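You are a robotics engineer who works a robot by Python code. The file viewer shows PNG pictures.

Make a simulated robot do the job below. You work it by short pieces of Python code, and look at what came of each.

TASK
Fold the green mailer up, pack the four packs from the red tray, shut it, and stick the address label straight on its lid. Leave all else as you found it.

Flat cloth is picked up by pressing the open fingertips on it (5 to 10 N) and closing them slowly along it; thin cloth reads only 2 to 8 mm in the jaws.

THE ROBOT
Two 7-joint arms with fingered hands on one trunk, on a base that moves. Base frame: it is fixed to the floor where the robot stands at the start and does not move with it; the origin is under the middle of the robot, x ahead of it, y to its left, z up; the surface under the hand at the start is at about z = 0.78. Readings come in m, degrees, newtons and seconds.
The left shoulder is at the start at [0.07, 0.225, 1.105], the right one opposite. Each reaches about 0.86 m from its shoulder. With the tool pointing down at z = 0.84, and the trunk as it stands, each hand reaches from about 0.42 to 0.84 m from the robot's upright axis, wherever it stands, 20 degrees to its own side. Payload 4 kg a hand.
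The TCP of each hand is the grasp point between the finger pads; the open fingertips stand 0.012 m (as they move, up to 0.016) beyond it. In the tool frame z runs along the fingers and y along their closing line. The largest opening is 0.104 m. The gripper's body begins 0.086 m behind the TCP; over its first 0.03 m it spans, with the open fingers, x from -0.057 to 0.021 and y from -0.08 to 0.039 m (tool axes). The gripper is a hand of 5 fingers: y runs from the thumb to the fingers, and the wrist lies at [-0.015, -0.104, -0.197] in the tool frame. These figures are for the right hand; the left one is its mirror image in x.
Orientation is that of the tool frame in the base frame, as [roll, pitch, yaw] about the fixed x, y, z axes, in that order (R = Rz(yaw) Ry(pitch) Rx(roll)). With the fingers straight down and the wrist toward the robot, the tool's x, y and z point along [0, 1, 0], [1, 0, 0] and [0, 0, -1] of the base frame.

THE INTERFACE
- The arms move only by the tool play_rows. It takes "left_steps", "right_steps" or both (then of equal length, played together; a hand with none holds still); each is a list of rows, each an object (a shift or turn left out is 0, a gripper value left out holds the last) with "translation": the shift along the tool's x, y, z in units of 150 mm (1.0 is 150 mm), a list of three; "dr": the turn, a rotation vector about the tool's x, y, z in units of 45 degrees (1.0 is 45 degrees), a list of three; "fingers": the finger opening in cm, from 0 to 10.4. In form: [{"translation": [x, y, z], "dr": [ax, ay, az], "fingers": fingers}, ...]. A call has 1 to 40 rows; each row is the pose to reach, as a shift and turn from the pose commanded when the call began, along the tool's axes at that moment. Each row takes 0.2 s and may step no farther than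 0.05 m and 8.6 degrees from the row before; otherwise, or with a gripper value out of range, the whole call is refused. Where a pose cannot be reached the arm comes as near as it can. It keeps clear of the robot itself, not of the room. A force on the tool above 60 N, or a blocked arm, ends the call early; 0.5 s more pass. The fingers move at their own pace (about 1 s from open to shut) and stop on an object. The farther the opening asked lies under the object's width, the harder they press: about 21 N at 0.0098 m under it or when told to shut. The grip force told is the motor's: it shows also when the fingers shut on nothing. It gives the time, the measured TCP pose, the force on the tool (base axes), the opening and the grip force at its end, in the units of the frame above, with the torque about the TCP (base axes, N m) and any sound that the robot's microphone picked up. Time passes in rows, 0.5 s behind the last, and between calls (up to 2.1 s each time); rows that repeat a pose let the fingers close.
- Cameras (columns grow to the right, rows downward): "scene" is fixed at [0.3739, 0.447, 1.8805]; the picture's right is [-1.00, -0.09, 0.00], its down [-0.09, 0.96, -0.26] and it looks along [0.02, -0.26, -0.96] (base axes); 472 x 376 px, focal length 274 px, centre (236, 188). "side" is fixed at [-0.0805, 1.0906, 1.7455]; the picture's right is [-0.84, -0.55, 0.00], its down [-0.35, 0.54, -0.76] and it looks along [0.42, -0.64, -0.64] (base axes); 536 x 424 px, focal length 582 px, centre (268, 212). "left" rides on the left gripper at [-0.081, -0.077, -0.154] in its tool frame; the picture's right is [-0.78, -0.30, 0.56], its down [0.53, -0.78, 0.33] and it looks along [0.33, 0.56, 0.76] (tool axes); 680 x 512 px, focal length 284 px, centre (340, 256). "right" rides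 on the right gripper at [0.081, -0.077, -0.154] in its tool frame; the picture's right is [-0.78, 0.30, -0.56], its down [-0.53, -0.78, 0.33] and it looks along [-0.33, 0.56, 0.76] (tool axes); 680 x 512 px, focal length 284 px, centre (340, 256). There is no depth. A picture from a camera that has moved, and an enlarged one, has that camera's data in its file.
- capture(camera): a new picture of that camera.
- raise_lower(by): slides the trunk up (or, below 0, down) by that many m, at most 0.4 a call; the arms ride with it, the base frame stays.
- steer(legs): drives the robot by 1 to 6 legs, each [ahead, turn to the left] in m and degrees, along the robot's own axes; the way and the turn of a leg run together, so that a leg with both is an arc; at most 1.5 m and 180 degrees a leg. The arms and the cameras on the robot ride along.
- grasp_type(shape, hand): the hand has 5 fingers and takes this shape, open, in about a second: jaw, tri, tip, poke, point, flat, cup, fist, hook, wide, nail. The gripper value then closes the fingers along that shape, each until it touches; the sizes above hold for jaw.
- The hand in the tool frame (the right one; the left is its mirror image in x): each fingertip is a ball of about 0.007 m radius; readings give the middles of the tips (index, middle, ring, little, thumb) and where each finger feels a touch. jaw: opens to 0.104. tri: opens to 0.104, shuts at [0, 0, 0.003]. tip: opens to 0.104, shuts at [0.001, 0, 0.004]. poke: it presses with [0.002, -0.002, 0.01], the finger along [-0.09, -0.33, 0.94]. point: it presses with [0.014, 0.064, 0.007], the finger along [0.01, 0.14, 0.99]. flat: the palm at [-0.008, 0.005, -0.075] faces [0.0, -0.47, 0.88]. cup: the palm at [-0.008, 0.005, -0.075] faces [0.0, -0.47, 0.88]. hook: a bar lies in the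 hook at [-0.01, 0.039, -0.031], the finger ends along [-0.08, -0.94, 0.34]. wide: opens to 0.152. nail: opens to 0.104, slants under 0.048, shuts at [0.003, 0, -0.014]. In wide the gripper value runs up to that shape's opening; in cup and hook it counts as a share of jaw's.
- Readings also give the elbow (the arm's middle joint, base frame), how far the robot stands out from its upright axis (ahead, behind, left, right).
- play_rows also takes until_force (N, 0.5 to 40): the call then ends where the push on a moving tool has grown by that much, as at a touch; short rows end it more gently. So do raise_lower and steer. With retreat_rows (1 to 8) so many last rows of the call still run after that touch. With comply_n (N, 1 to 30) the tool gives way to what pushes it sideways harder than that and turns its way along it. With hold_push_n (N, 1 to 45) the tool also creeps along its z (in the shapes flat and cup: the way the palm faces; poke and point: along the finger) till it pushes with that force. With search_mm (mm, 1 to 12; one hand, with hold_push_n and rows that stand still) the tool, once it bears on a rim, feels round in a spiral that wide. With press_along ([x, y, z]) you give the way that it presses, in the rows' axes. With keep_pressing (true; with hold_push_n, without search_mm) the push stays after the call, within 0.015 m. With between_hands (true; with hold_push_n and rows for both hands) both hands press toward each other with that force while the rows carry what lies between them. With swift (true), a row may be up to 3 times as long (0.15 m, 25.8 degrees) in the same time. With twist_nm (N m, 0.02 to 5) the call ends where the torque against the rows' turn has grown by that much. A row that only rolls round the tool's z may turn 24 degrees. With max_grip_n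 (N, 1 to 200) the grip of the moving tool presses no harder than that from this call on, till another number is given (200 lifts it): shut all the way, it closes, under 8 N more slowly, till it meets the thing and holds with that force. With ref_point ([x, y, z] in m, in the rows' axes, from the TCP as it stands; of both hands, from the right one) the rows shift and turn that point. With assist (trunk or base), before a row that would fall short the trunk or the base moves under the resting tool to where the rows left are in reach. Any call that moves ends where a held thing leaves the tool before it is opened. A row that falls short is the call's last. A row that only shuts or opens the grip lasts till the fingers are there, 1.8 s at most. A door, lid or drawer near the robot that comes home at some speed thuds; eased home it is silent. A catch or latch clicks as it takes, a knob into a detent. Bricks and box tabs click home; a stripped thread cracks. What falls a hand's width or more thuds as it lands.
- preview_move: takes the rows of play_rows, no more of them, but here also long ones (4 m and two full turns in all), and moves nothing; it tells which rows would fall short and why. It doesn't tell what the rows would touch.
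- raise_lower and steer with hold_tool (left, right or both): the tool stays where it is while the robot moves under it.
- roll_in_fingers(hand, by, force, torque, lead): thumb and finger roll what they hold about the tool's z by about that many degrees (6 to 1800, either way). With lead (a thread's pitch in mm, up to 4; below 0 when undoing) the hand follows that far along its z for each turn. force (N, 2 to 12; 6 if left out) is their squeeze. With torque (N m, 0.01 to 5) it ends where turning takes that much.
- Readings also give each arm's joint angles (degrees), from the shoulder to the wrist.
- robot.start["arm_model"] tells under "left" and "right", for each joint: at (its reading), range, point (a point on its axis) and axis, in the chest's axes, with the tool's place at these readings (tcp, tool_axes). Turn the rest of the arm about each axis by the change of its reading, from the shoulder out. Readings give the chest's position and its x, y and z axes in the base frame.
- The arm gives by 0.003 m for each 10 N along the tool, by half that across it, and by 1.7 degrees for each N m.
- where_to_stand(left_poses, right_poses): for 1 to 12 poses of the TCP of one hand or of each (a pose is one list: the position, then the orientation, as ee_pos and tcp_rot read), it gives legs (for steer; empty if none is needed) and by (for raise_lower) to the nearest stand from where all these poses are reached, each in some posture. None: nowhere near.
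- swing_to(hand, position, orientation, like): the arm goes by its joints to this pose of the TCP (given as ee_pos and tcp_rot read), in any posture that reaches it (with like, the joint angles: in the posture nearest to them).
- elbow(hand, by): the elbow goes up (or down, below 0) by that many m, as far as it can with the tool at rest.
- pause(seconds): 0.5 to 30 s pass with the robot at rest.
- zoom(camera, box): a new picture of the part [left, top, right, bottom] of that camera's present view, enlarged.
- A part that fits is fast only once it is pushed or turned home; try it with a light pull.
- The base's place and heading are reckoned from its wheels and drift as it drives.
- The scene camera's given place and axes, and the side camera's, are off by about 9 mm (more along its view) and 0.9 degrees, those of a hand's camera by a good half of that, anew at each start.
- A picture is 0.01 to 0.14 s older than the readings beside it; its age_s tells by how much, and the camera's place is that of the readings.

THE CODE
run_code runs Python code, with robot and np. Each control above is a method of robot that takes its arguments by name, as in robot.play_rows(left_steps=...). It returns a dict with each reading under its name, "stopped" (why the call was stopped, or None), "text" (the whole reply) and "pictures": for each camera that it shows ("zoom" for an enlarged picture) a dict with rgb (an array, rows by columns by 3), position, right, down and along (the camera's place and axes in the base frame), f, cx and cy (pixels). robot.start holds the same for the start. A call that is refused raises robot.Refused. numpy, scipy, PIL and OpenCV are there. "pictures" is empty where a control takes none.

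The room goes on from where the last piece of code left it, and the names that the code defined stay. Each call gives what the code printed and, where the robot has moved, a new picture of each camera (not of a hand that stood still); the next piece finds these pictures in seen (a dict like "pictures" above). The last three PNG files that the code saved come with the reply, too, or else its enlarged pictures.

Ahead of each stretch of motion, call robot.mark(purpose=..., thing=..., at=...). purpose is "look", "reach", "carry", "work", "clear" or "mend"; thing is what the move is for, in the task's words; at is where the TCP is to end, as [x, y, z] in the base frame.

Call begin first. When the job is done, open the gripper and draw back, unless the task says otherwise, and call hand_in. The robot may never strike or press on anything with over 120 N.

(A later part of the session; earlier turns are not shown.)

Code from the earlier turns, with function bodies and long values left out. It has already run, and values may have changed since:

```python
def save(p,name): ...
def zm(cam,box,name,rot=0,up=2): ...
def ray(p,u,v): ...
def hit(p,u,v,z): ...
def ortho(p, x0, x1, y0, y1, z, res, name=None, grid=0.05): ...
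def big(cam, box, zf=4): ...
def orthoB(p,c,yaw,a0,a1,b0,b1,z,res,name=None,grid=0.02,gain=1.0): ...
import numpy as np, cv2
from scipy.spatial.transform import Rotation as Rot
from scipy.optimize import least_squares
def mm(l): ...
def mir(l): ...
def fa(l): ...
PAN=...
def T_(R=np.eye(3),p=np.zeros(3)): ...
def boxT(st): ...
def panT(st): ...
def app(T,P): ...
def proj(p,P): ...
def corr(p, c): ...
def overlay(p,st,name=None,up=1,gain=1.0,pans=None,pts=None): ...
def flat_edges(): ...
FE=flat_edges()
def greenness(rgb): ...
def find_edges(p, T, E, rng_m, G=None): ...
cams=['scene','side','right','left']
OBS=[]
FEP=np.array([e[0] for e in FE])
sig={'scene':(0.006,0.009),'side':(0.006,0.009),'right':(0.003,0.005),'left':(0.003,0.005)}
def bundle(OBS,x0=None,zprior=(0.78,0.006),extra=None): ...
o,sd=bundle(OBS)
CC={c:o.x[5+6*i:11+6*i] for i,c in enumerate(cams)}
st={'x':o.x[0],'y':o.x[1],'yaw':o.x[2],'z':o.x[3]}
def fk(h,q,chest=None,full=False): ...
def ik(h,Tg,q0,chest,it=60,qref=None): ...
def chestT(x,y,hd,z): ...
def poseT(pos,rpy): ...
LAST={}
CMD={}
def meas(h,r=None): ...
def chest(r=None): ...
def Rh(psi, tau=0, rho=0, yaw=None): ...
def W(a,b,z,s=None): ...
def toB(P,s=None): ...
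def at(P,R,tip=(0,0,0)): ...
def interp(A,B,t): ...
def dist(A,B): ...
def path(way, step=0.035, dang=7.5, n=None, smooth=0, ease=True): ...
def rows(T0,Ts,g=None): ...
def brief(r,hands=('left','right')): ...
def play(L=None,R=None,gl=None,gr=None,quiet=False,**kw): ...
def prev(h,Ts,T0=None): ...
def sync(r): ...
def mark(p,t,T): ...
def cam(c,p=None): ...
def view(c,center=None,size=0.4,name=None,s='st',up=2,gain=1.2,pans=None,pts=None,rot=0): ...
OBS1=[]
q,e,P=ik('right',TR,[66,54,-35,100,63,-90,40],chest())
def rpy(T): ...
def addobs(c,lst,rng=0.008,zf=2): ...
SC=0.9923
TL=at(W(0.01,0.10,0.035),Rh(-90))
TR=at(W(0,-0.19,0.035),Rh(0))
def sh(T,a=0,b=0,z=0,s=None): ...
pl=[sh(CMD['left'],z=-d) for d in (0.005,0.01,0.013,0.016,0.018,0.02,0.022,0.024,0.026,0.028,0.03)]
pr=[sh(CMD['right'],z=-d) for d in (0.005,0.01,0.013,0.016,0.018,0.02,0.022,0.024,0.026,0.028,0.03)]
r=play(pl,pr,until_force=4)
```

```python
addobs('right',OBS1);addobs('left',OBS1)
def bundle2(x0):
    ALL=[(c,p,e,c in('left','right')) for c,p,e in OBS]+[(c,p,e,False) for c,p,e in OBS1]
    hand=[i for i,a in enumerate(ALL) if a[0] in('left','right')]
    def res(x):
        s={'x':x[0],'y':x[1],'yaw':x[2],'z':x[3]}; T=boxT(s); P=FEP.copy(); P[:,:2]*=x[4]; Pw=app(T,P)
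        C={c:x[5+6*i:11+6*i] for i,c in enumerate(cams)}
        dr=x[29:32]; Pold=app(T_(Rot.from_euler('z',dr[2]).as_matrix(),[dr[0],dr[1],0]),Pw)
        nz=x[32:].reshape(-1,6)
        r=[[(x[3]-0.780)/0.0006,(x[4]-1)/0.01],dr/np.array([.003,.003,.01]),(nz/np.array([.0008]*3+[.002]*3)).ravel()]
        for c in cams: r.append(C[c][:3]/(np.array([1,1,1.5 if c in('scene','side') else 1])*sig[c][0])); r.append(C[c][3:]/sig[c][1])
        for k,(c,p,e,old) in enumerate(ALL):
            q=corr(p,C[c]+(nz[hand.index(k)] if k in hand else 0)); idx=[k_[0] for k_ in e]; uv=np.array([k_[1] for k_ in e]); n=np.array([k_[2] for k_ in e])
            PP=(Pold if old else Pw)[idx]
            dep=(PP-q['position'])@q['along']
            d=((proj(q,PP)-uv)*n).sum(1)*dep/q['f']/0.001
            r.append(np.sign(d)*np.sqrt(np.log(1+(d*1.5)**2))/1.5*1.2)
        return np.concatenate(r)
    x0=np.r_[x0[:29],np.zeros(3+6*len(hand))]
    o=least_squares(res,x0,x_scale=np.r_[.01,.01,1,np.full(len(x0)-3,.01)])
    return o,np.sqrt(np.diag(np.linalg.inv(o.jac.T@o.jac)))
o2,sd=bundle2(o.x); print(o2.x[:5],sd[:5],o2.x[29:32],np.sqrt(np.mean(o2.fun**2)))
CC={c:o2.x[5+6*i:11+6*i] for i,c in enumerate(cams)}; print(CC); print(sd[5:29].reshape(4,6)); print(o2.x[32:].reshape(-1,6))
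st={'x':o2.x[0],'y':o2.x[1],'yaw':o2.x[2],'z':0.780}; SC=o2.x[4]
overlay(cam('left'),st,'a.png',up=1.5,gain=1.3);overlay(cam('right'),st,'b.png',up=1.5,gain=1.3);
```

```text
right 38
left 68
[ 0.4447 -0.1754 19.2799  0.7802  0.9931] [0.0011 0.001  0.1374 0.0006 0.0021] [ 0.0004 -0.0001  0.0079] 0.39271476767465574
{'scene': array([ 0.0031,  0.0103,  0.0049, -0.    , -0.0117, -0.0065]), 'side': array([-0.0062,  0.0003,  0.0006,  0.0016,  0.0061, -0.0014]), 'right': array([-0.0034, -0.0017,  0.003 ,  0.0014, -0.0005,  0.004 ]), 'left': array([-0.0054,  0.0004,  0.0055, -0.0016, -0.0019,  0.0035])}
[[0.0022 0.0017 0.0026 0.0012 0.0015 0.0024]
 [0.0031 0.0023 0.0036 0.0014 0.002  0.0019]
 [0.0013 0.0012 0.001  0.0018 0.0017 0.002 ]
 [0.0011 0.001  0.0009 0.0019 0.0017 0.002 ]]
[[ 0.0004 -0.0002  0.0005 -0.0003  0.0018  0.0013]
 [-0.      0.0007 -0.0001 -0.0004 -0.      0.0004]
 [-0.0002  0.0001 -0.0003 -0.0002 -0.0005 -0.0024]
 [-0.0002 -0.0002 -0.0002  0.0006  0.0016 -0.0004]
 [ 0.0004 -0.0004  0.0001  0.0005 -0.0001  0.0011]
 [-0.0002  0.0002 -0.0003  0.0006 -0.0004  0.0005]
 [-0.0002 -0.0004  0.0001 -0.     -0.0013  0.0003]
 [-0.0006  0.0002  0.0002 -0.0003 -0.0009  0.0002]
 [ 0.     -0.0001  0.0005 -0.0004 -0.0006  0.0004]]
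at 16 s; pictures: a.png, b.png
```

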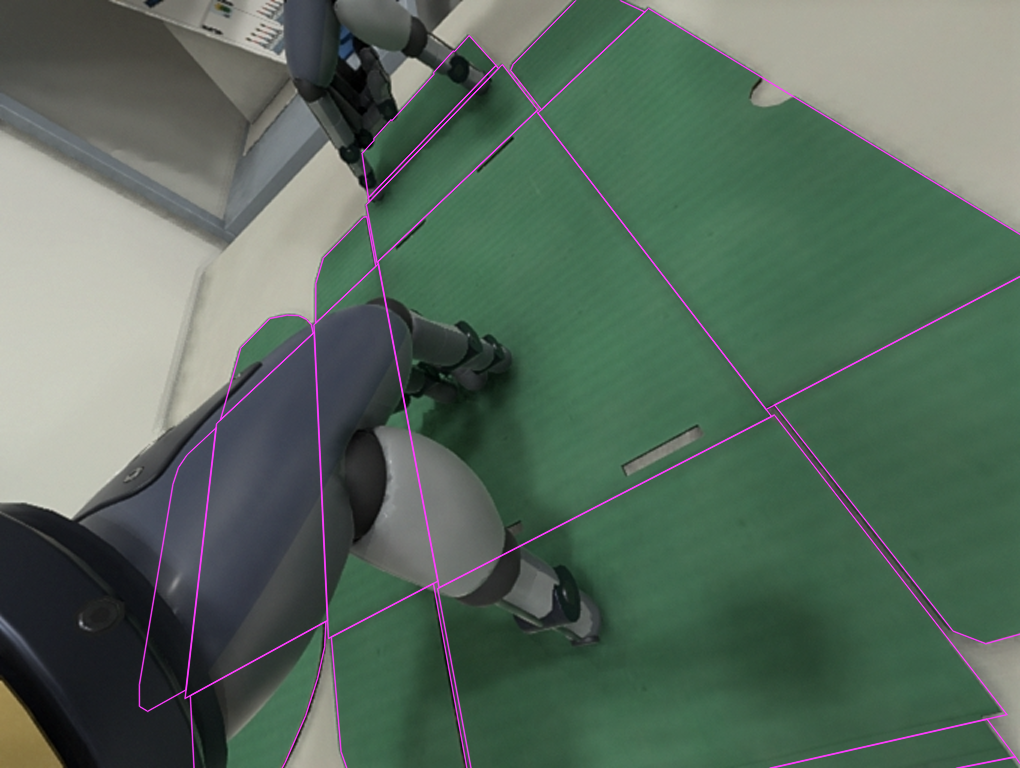

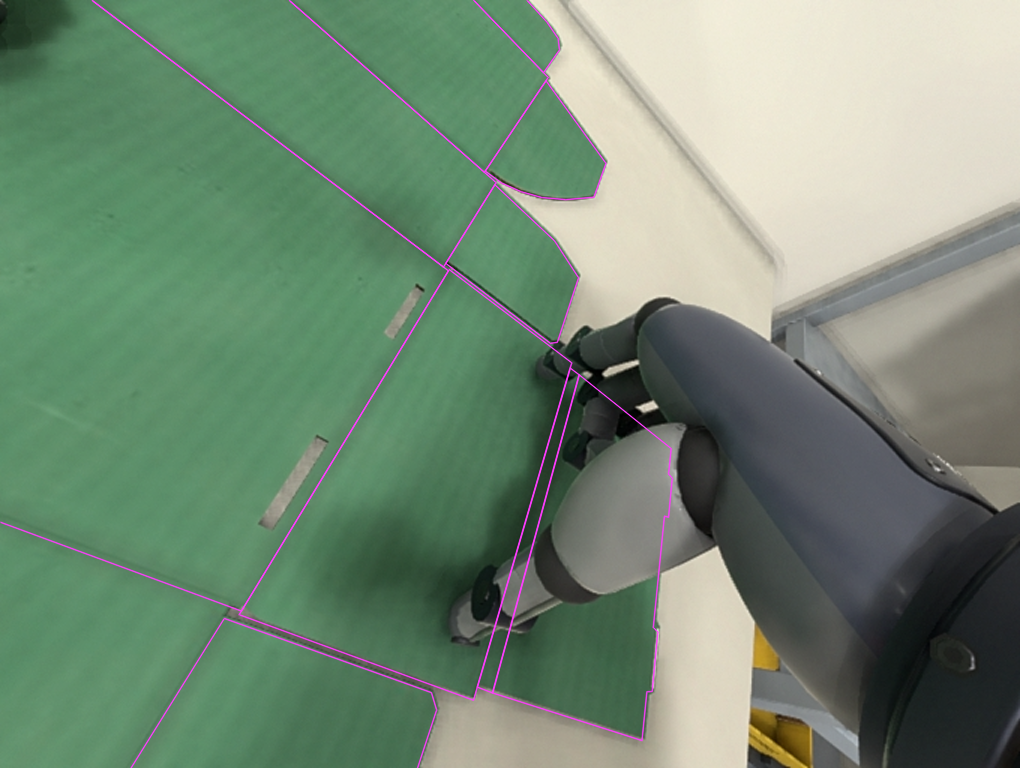

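```python
for n,(par,poly,hp,d) in list(PAN.items()):
    PAN[n]=(par,[(a*SC,b*SC) for a,b in poly],None if hp is None else (hp[0]*SC,hp[1]*SC),d)
FE=[(np.r_[P[:2]*SC,P[2]],d) for P,d in FE]; FEP=np.array([e[0] for e in FE]); SC0=SC; SC=1.0
def flat(T,psi):
    return T_(Rh(psi),T[:3,3])
L0=sh(CMD['left'],z=-0.002); R0=sh(CMD['right'],z=-0.0018)
st1={'x':0.428,'y':-0.170,'yaw':-21.7,'z':0.78}
Bi=np.linalg.inv(boxT(st))
Bs=path([boxT(st),boxT(st1)],dang=3.2)
pl=[L0,L0]+[B@Bi@L0 for B in Bs]; pr=[R0,R0]+[B@Bi@R0 for B in Bs]
print(prev('left',pl)[:200]); print(prev('right',pr)[:200])
mark('carry','green mailer',pl[-1])
st_old=dict(st); st=dict(st1)
r=play(pl,pr)
view('scene',W(0.1,0,0),0.75,'a.png');
```

```text
every row is in reach
left fingertips at the last pose, as now bent (base frame): [[0.446, -0.134, 0.789], [0.462, -0.141, 0.788], [0.477, -0.148, 0.792], [0.492, -0.151, 0.811], [0.494, -0.027, 0.79]
every row is in reach
right fingertips at the last pose, as now bent (base frame): [[0.412, -0.369, 0.789], [0.352, -0.355, 0.838], [0.343, -0.368, 0.846], [0.338, -0.378, 0.853], [0.302, -0.326, 0.78
t=19.6 stopped=None
 l B=[ 8.9 97.7 14.5] F_B=[-1.   1.5  4.2] gap=0.1038 gf=0.1 q=[46, 40, -66, 94, 85, -59, -50] err=2.4mm 0.3deg
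 r B=[   0.8 -190.5   12. ] F_B=[0.9 0.7 0.5] gap=0.1022 gf=0.0 q=[15, 43, -44, 119, 12, -73, 53] err=1.5mm 0.3deg
  | left_touch: [-, [0.0092, 0.0627, 0.0107], -, -, -]
  | right_touch: [[0.0002, 0.0596, 0.0076], -, -, -, -]
  | left joints allow a turn about the tool's z of: [150.0, -150.0]
  | right joints allow a turn about the tool's z of: [80.0, -230.0]
at 20 s; pictures: scene, right, left, side, a.png
```

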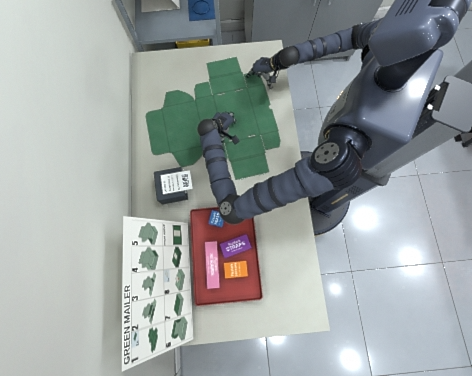

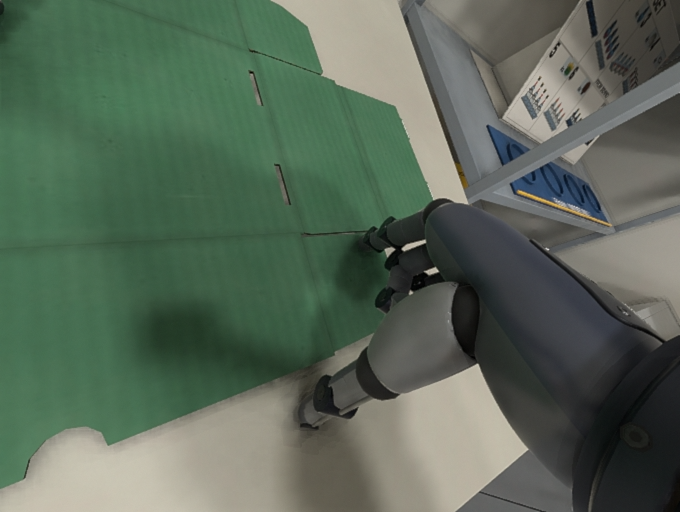

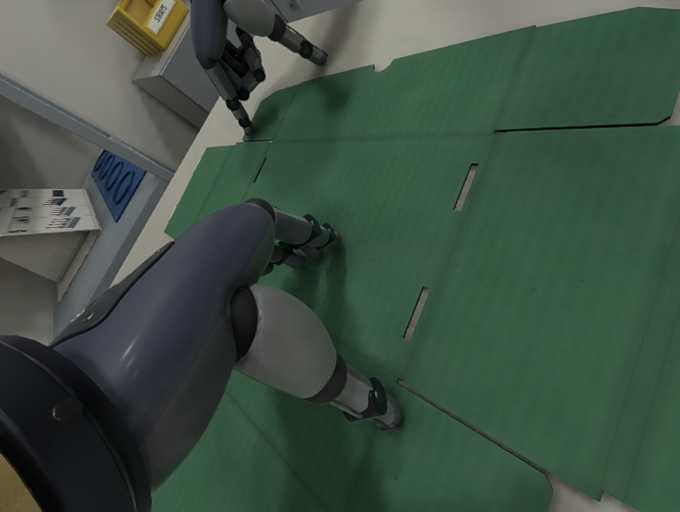

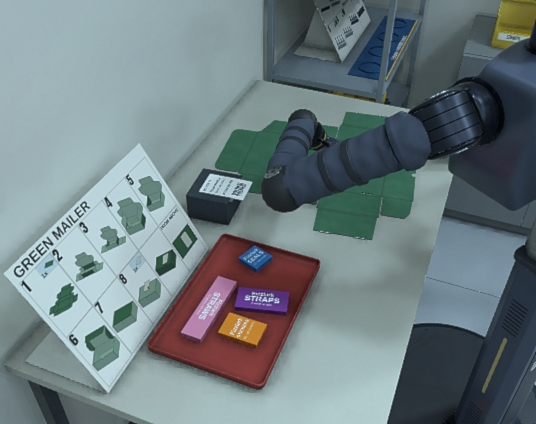

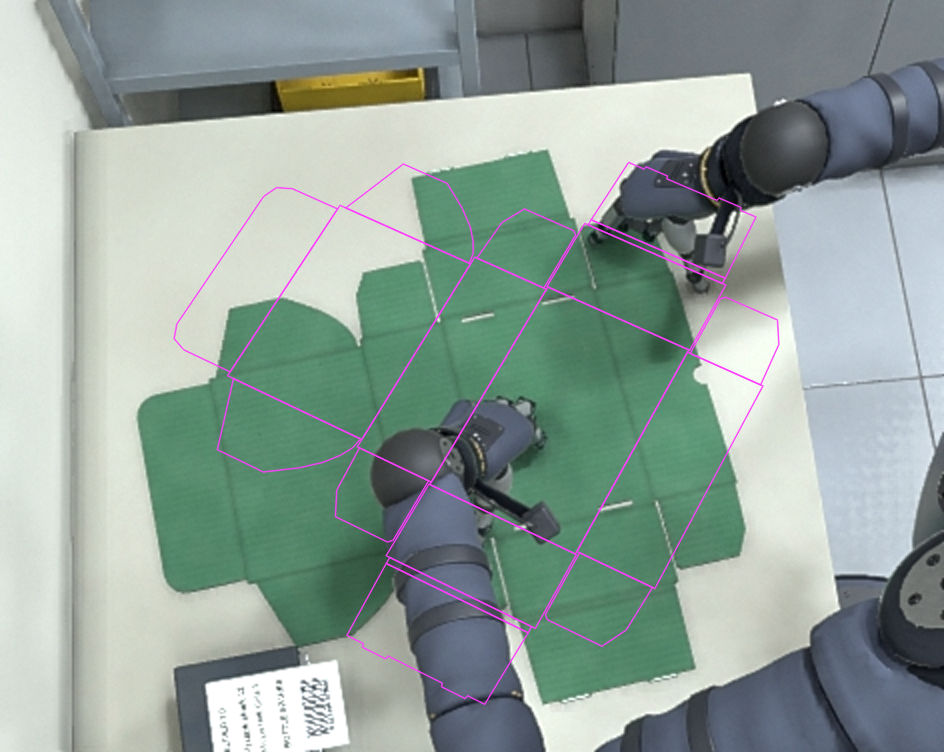

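```python
st=dict(st_old)
TR=at(W(-0.160,-0.06,0.03),Rh(0,12))
pr=path([CMD['right'],sh(CMD['right'],z=0.03),sh(TR,z=0.015,b=-0.03),TR],smooth=2,step=0.03)
pl=[sh(CMD['left'],z=-0.0015)]*len(pr)
print(prev('right',pr)[:200])
mark('reach','front wall of the green mailer',TR)
g=list(np.linspace(10.4,4.0,len(pr)))
r=play(pl,pr,gr=g)
print(r['right_fingertips'])
zm('right',[280,220,440,400],'a.png',up=1.5)
view('left',TR[:3,3],0.12,'b.png',up=1.5,gain=1.5)
view('scene',TR[:3,3],0.2,'c.png');
```

```text
every row is in reach
right fingertips at the last pose, as now bent (base frame): [[0.369, -0.266, 0.82], [0.305, -0.298, 0.855], [0.305, -0.315, 0.862], [0.307, -0.326, 0.869], [0.26, -0.303, 0.796]
t=21.7 stopped=None
 l B=[57.1 78.1 13.5] F_B=[0.  1.6 6.3] gap=0.1041 gf=0.0 q=[46, 40, -66, 93, 85, -59, -51] err=2.5mm 0.5deg
 r B=[-160.4  -60.8   29.7] F_B=[0.4 0.2 0.6] gap=0.0438 gf=0.0 q=[11, 59, -49, 127, 26, -38, 25] err=0.9mm 0.4deg
  | left_touch: [-, [0.0093, 0.0622, 0.0103], -, -, -]
  | left joints allow a turn about the tool's z of: [150.0, -150.0]
  | right joints allow a turn about the tool's z of: [120.0, -260.0]
[[0.0007, 0.0304, -0.0141], [-0.0084, -0.0031, -0.0467], [-0.0243, -0.0076, -0.0542], [-0.0362, -0.0079, -0.0619], [0.0022, -0.0289, -0.0152]]
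at 22 s; pictures: scene, right, side, a.png, b.png, c.png
```

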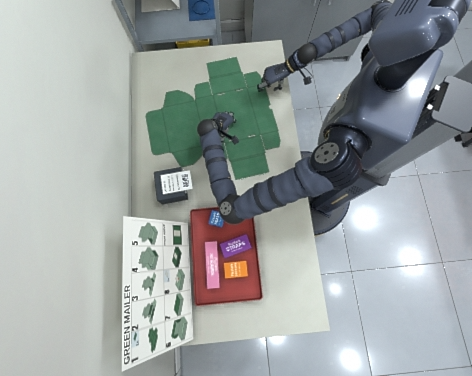

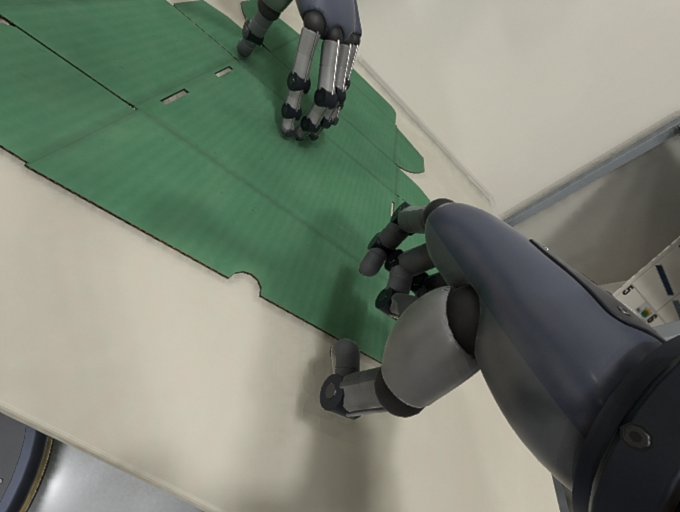

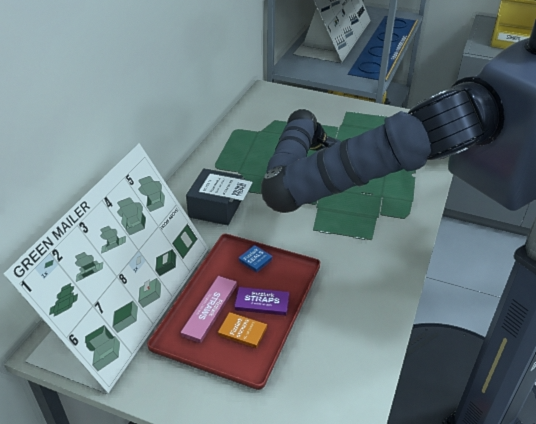

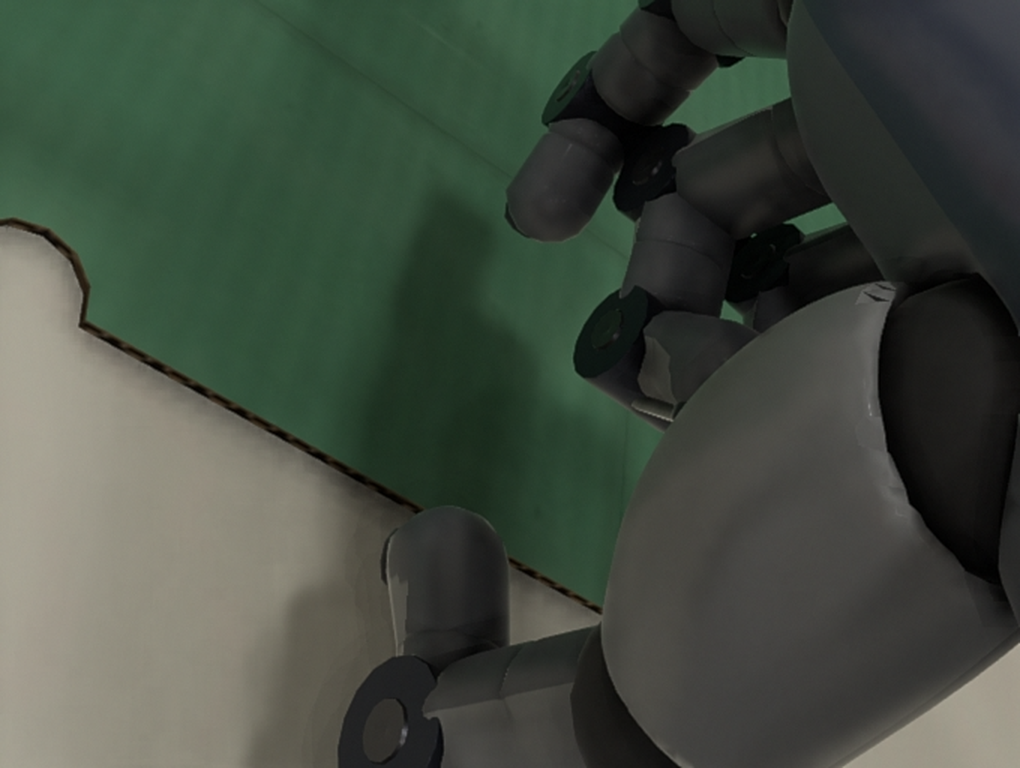

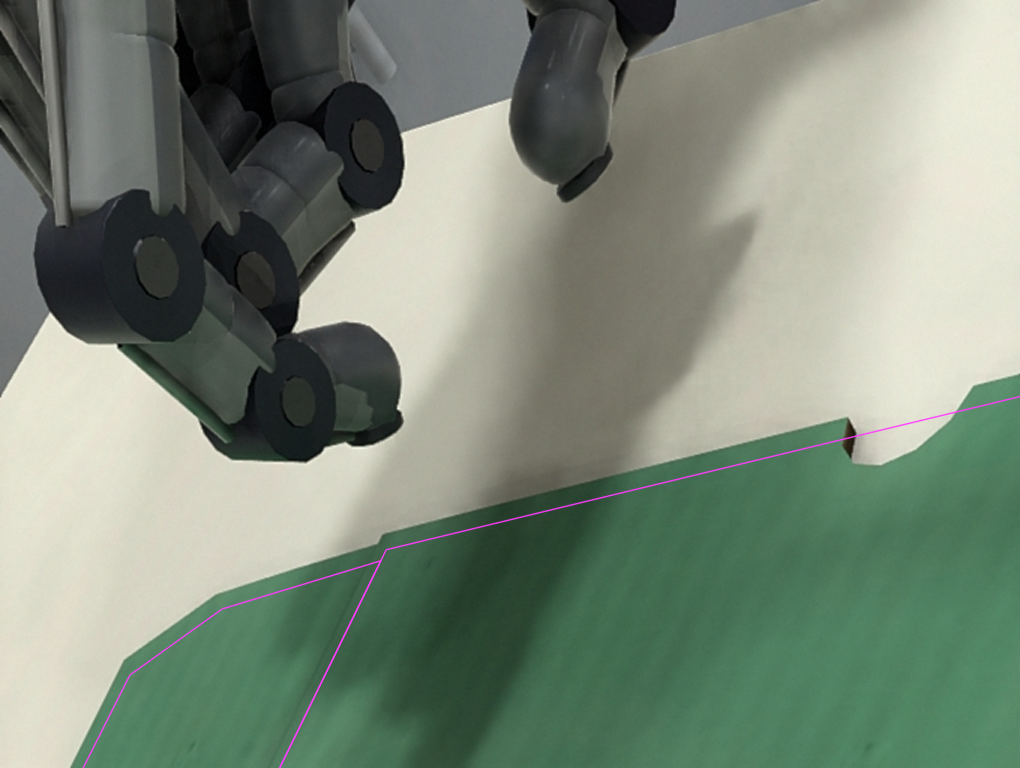

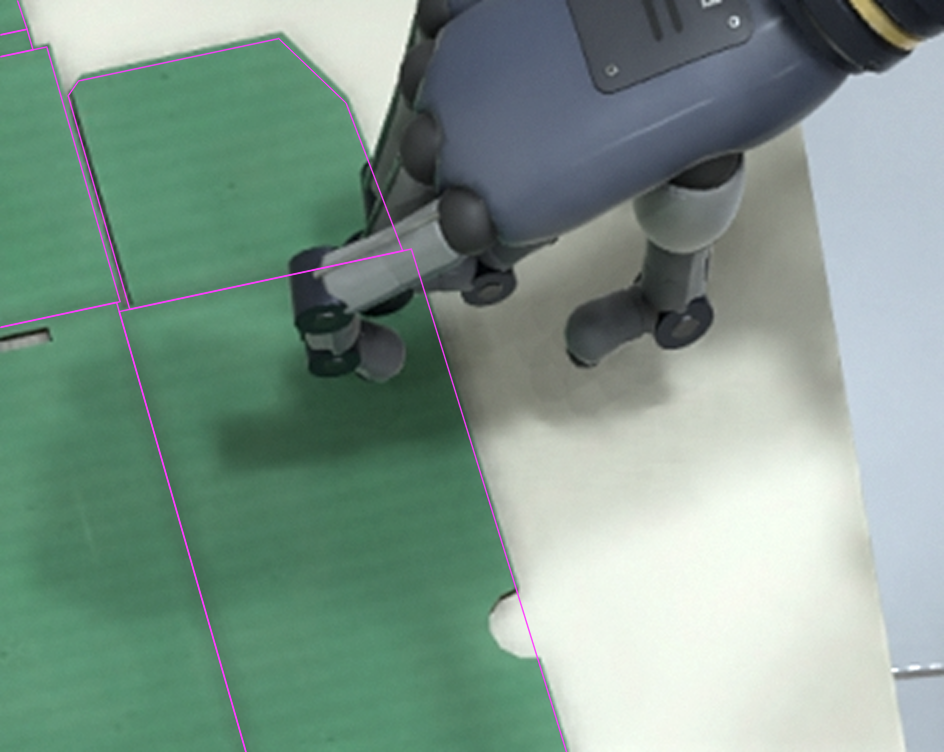

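```python
def tri(obs):
    A=np.zeros((3,3));b=np.zeros(3); rs=[]
    for p,u,v in obs:
        up=p.get('up',1); o,d=ray(p,u/up,v/up); M=np.eye(3)-np.outer(d,d); A+=M;b+=M@o; rs.append((o,M))
    X=np.linalg.solve(A,b); return X,[round(float(np.linalg.norm(M@(X-o)))*1000,1) for o,M in rs]
Tm=meas('right'); ft=np.array(r['right_fingertips']); tips=app(Tm,ft[[0,4]])
c0=app(Tm,[0,-0.032,-0.018])
v1=view('left',c0,0.05,'a.png',s=None,up=1.5,gain=2,pts=tips)
v2=view('right',c0,0.05,'b.png',s=None,up=1.5,gain=2,pts=tips)
v3=view('scene',c0,0.08,'c.png',s=None,up=2,gain=1.5,pts=tips)
```

```text
at 22 s; pictures: a.png, b.png, c.png
```

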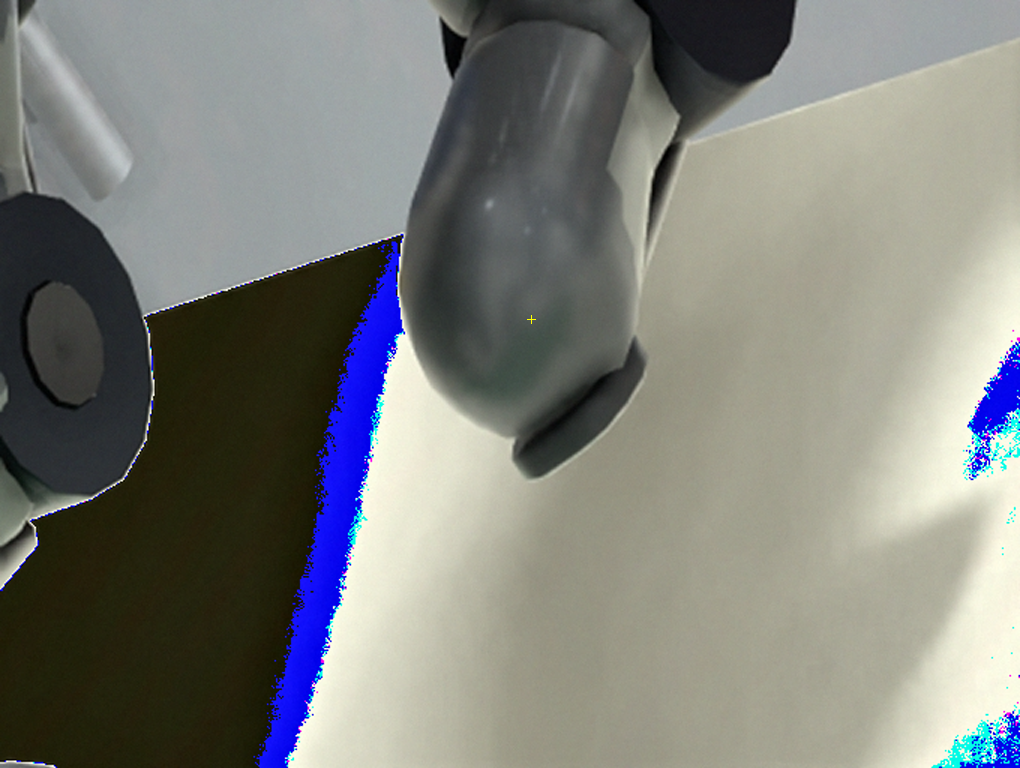

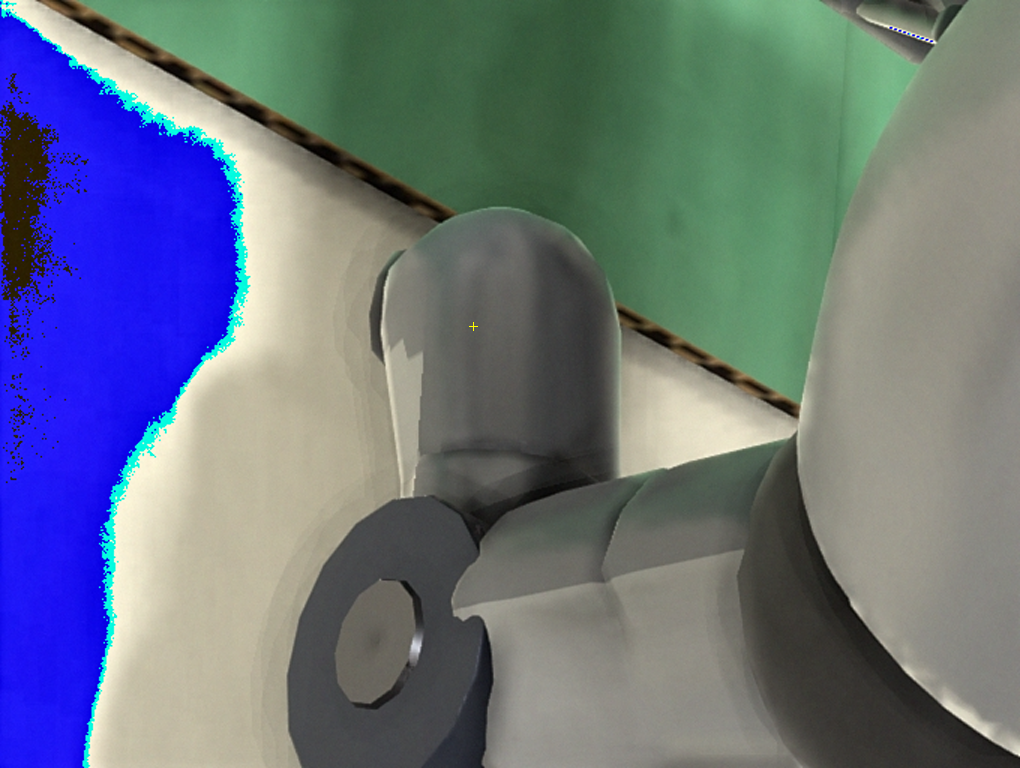

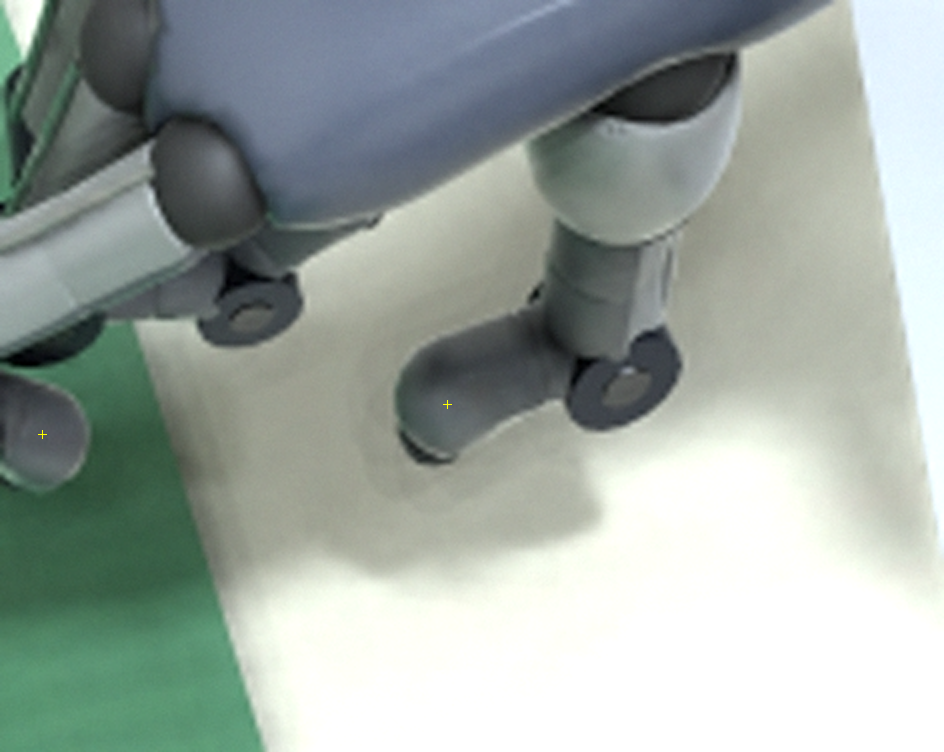

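```python
_s=open('lib1.py').read().replace("np.clip(p['rgb']*gain,0,255)","np.clip(p['rgb']*float(gain),0,255)")
_f=_s[_s.index('def overlay'):]; exec(_f)
TH_N=np.array([0.0022,-0.0289,-0.0152])
Rr=Rh(0,12)
T1=at(W(-0.176,-0.06,0.016),Rr,TH_N)
pr=path([CMD['right'],T1],step=0.008)+[sh(T1,z=-d) for d in (0.002,0.004,0.006,0.008,0.010,0.012)]
mark('reach','front wall of the green mailer',sh(T1,z=-0.007))
r=play(None,pr,until_force=2.5)
print('thumb',toB(app(meas('right'),r['right_fingertips'][4])),r['right_fingertips'])
```

```text
t=24.7 stopped=stopped in row 11 (right hand): the force on the tool changed by as much as was asked; the commanded pose now lies on the row's line, as far along as the tool got
 l B=[57.  78.3 14. ] F_B=[0.5 0.2 1. ] gap=0.1041 gf=0.1 q=[46, 40, -65, 94, 85, -59, -51] err=3.0mm 0.6deg
 r B=[-144.6  -62.2   -1.3] F_B=[-0.6 -0.1  1.5] gap=0.0406 gf=0.1 q=[12, 54, -51, 121, 24, -36, 23] err=0.0mm 0.0deg
  | left_touch: [-, [0.0078, 0.0621, 0.0121], -, -, -]
  | right_touch: [-, -, -, -, [-0.0016, -0.0506, -0.0123]]
  | right joints allow a turn about the tool's z of: [120.0, -260.0]
  | stopped in row 11 (right hand): the force on the tool changed by as much as was asked; the commanded pose now lies on the row's line, as far along as the tool got
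thumb [-0.1752 -0.0615  0.008 ] [[0.0018, 0.0268, -0.0144], [-0.0087, -0.0037, -0.0466], [-0.0243, -0.0076, -0.0542], [-0.0362, -0.0079, -0.0619], [0.0007, -0.0281, -0.0152]]
at 25 s; pictures: scene, right, side
```

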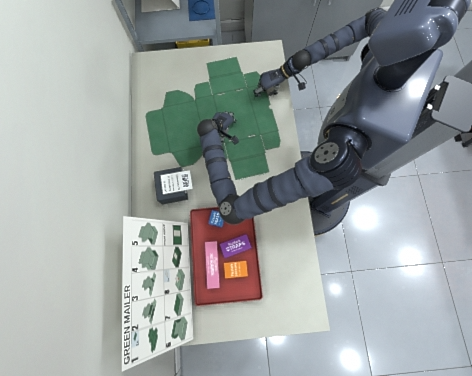

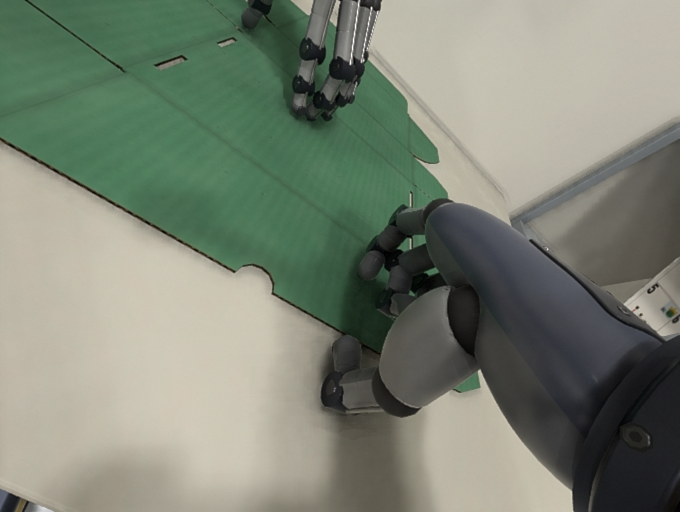

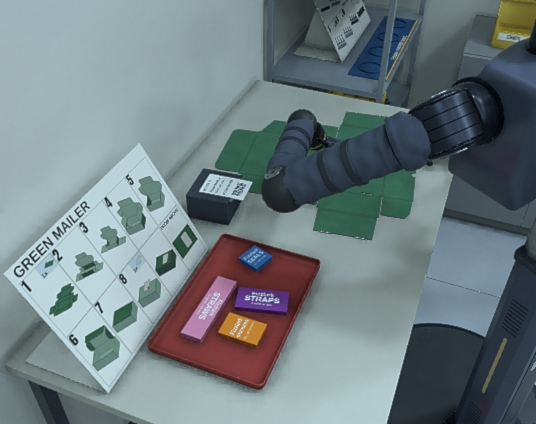

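```python
sync(r)
mark('work','base of the green mailer, held down',CMD['left'])
r=play([CMD['left']]*3,None,hold_push_n=9,keep_pressing=True)
TH_N=np.array([0.0007,-0.0281,-0.0152])
Rr=Rh(0,7)
T1=at(W(-0.174,-0.0615,0.008),Rr,TH_N)
pr=path([CMD['right'],T1],n=3)+[sh(T1,a=d) for d in (0.002,0.004,0.006,0.008,0.010,0.012,0.012,0.012)]
mark('work','front wall of the green mailer',pr[-1])
r=play(None,pr,hold_push_n=3)
def tipB(h,i,r=None):
    r=r or LAST['r']; return np.round(toB(app(meas(h,r),r[h+'_fingertips'][i]))*1000,1)
print('thumb',tipB('right',4),'index',tipB('right',0),r['right_fingertips'])
c0=app(meas('right'),TH_N)
view('left',c0,0.06,'a.png',s=None,up=1.5,gain=1.5);view('right',c0,0.06,'b.png',s=None,up=1.5,gain=1.5);
```

```text
t=25.8 stopped=None
 l B=[58.2 77.7 13.5] F_B=[0.1 2.1 7.9] gap=0.1036 gf=0.0 q=[45, 40, -65, 93, 86, -58, -52] err=0.0mm 0.0deg
 r B=[-144.7  -61.9   -0.9] F_B=[ 0.3 -0.2  2.3] gap=0.0407 gf=0.0 q=[12, 54, -51, 121, 24, -36, 23] err=0.5mm 0.0deg
  | left_mean force: [-0.03, 1.62, 6.16]
  | left_still pressing with: 9
  | left_touch: [-, [0.0081, 0.0612, 0.0109], -, -, [0.0001, -0.0599, 0.0092]]
  | right_mean force: [0.43, -0.26, 1.85]
  | right_touch: [-, -, -, -, [-0.0034, -0.0299, -0.0063]]
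  | left joints allow a turn about the tool's z of: [150.0, -150.0]
t=28.5 stopped=None
 l B=[58.1 75.9 12.8] F_B=[2.2 0.3 7.9] gap=0.0939 gf=0.0 q=[45, 40, -65, 93, 85, -58, -52] err=1.9mm 0.4deg
 r B=[-134.   -62.8   -3.2] F_B=[-4.4 -1.1  2. ] gap=0.0408 gf=0.0 q=[17, 52, -53, 119, 28, -43, 21] err=0.0mm 0.0deg
  | left_mean force: [1.63, 1.5, 7.95]
  | left_still pressing with: 9
  | left_touch: [-, [0.0089, 0.0643, 0.0119], -, -, [-0.004, -0.0622, 0.008]]
  | right_mean force: [-3.85, -3.08, 1.76]
  | right_touch: [-, -, -, -, [-0.0005, -0.0234, -0.0067]]
  | right joints allow a turn about the tool's z of: [120.0, -250.0]
thumb [-164.3  -59.7    7.8] index [-109.3  -61.    14.5] [[0.0018, 0.0268, -0.0144], [-0.0087, -0.0037, -0.0466], [-0.0243, -0.0076, -0.0542], [-0.0362, -0.0079, -0.0619], [0.0031, -0.0286, -0.0148]]
at 29 s; pictures: scene, right, left, side, a.png, b.png
```

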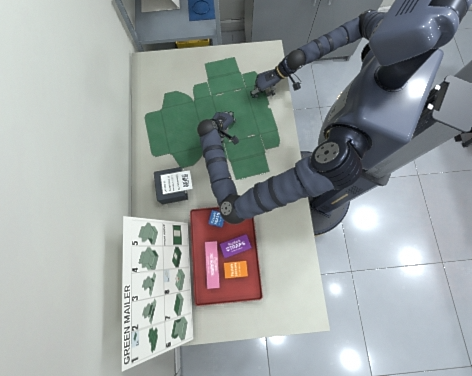

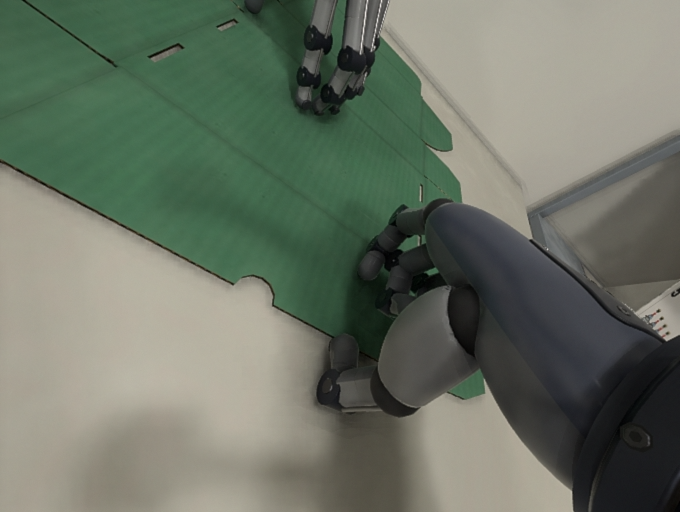

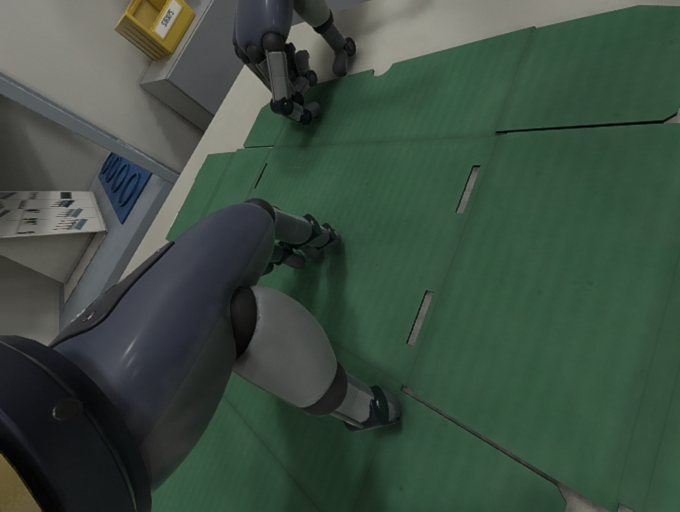

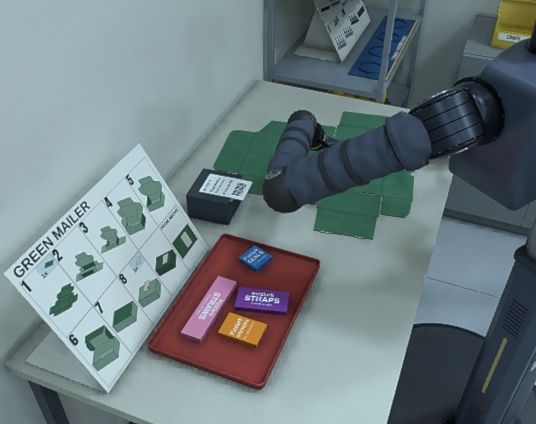

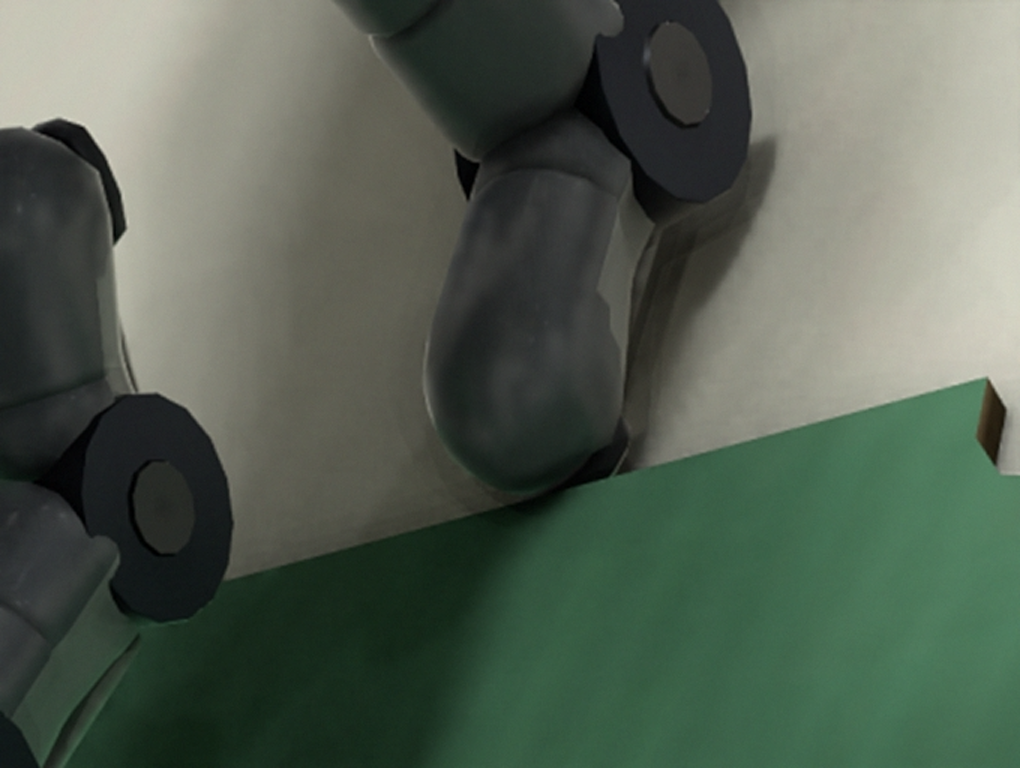

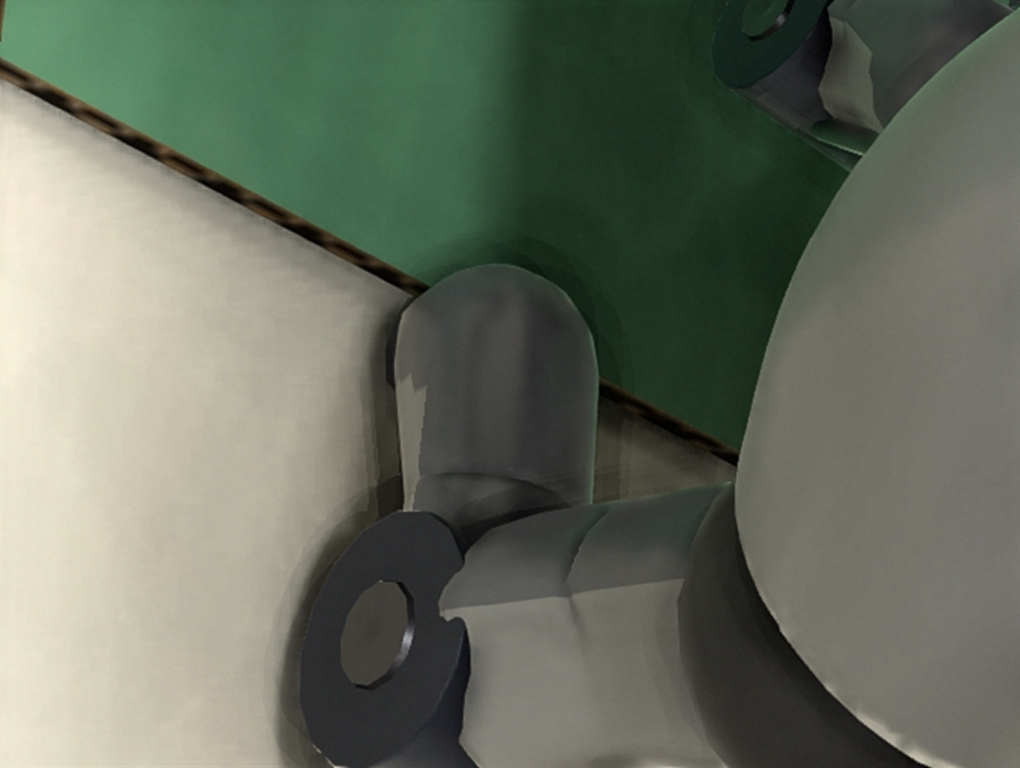

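```python
def fitflat(st0,cs=('scene','left','right'),sel=None,rng=0.008):
    s=dict(st0); E=[e for e in FE if sel is None or sel(e[0])]; P=np.array([e[0] for e in E])
    pics={}
    for c in cs:
        if c in('scene','side'): q=view(c,W(0.1,0,0,s),0.7,None,up=1)
        else: q=cam(c)
        pics[c]=q
    for rg in (rng,0.004):
        ob=[(pics[c],find_edges(pics[c],boxT(s),E,rg)) for c in cs]
        def res(x):
            Pw=app(boxT({'x':x[0],'y':x[1],'yaw':x[2],'z':0.78}),P); out=[]
            for q,e in ob:
                if not e: continue
                idx=[k[0] for k in e]; uv=np.array([k[1] for k in e]); n=np.array([k[2] for k in e]); dep=(Pw[idx]-q['position'])@q['along']
                out.append(((proj(q,Pw[idx])-uv)*n).sum(1)*dep/q['f']/0.001)
            return np.concatenate(out)
        o=least_squares(res,[s['x'],s['y'],s['yaw']],loss='cauchy',x_scale=[.01,.01,1])
        s.update(x=o.x[0],y=o.x[1],yaw=o.x[2])
    print('fit',np.round(o.x,4),[len(e) for q,e in ob],'med',np.round(np.median(np.abs(o.fun)),2),'shift',np.round(toB([s['x'],s['y'],0.78],st0)*1000,1))
    return s
st=fitflat(st)
print('thumb',tipB('right',4))
view('right',c0,0.15,'b.png',up=1.5,gain=1.5);
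```

```text
fit [ 0.4485 -0.174  20.3147] [168, 43, 64] med 0.51 shift [4.1 0.1 0. ]
thumb [-169.4  -56.8    7.8]
at 32 s; pictures: b.png
```

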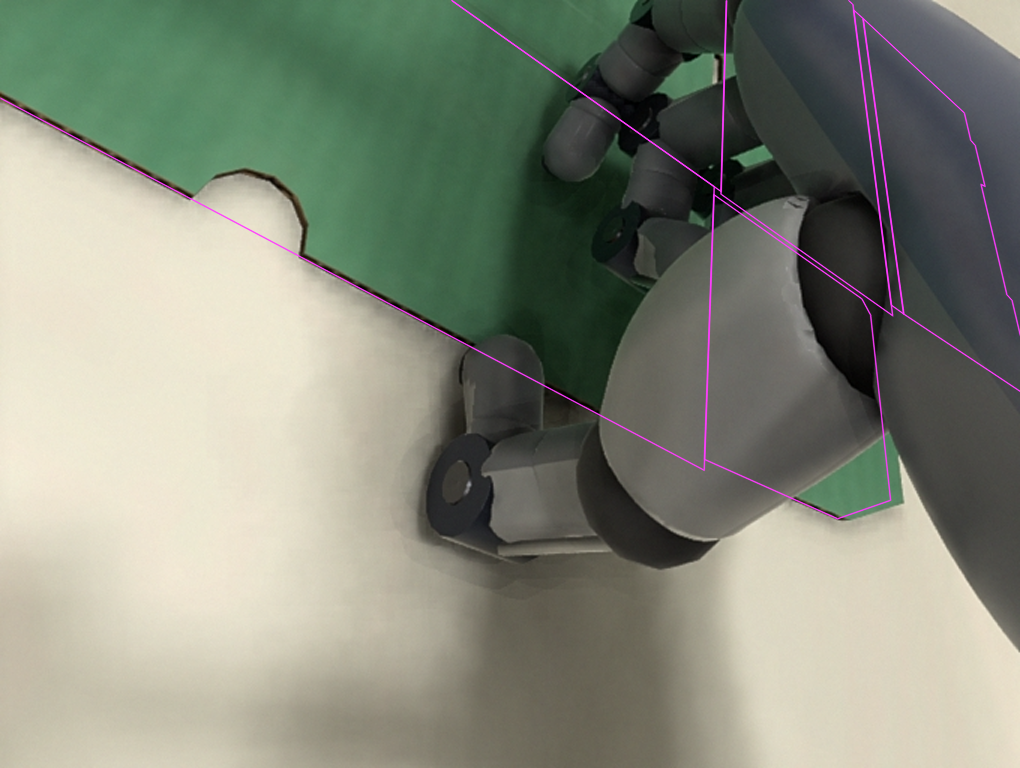

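```python
HF=np.array([-0.0794,0.0015])
T0=CMD['right'].copy(); p0=tipB('right',4)/1000+np.array([0.0055,0,-0.0075])
r0=np.hypot(p0[0]-HF[0],p0[2]-HF[1]); print(p0,r0)
pr=[]
for th in (1.5,3.5,6,9,13,17,21,25):
    rr=r0-0.001*min(1,th/10)
    pr.append(sh(T0,a=r0-rr*np.cos(np.radians(th)),z=rr*np.sin(np.radians(th))))
mark('work','front wall of the green mailer',pr[-1])
r=play(None,pr)
print('thumb',tipB('right',4))
c0=app(meas('right'),TH_N)
view('left',c0,0.2,'a.png',up=1.5,gain=1.3);view('right',c0,0.15,'b.png',up=1.5,gain=1.3);
```

```text
[-0.1639 -0.0568  0.0003] 0.08450852028050189
t=34.0 stopped=None
 l B=[55.1 74.7 13. ] F_B=[1.2 0.1 9.2] gap=0.0957 gf=0.1 q=[45, 40, -65, 93, 86, -58, -52] err=2.0mm 0.3deg
 r B=[-128.7  -60.9   32.6] F_B=[-0.5  0.4 -0.2] gap=0.0389 gf=0.1 q=[20, 52, -52, 123, 32, -48, 22] err=1.9mm 0.2deg
  | left_still pressing with: 9
  | left_touch: [-, [0.0078, 0.0606, 0.0123], -, -, [-0.0023, -0.0593, 0.0092]]
  | right joints allow a turn about the tool's z of: [110.0, -240.0]
thumb [-158.   -58.1   43.8]
at 35 s; pictures: scene, right, side, a.png, b.png
```

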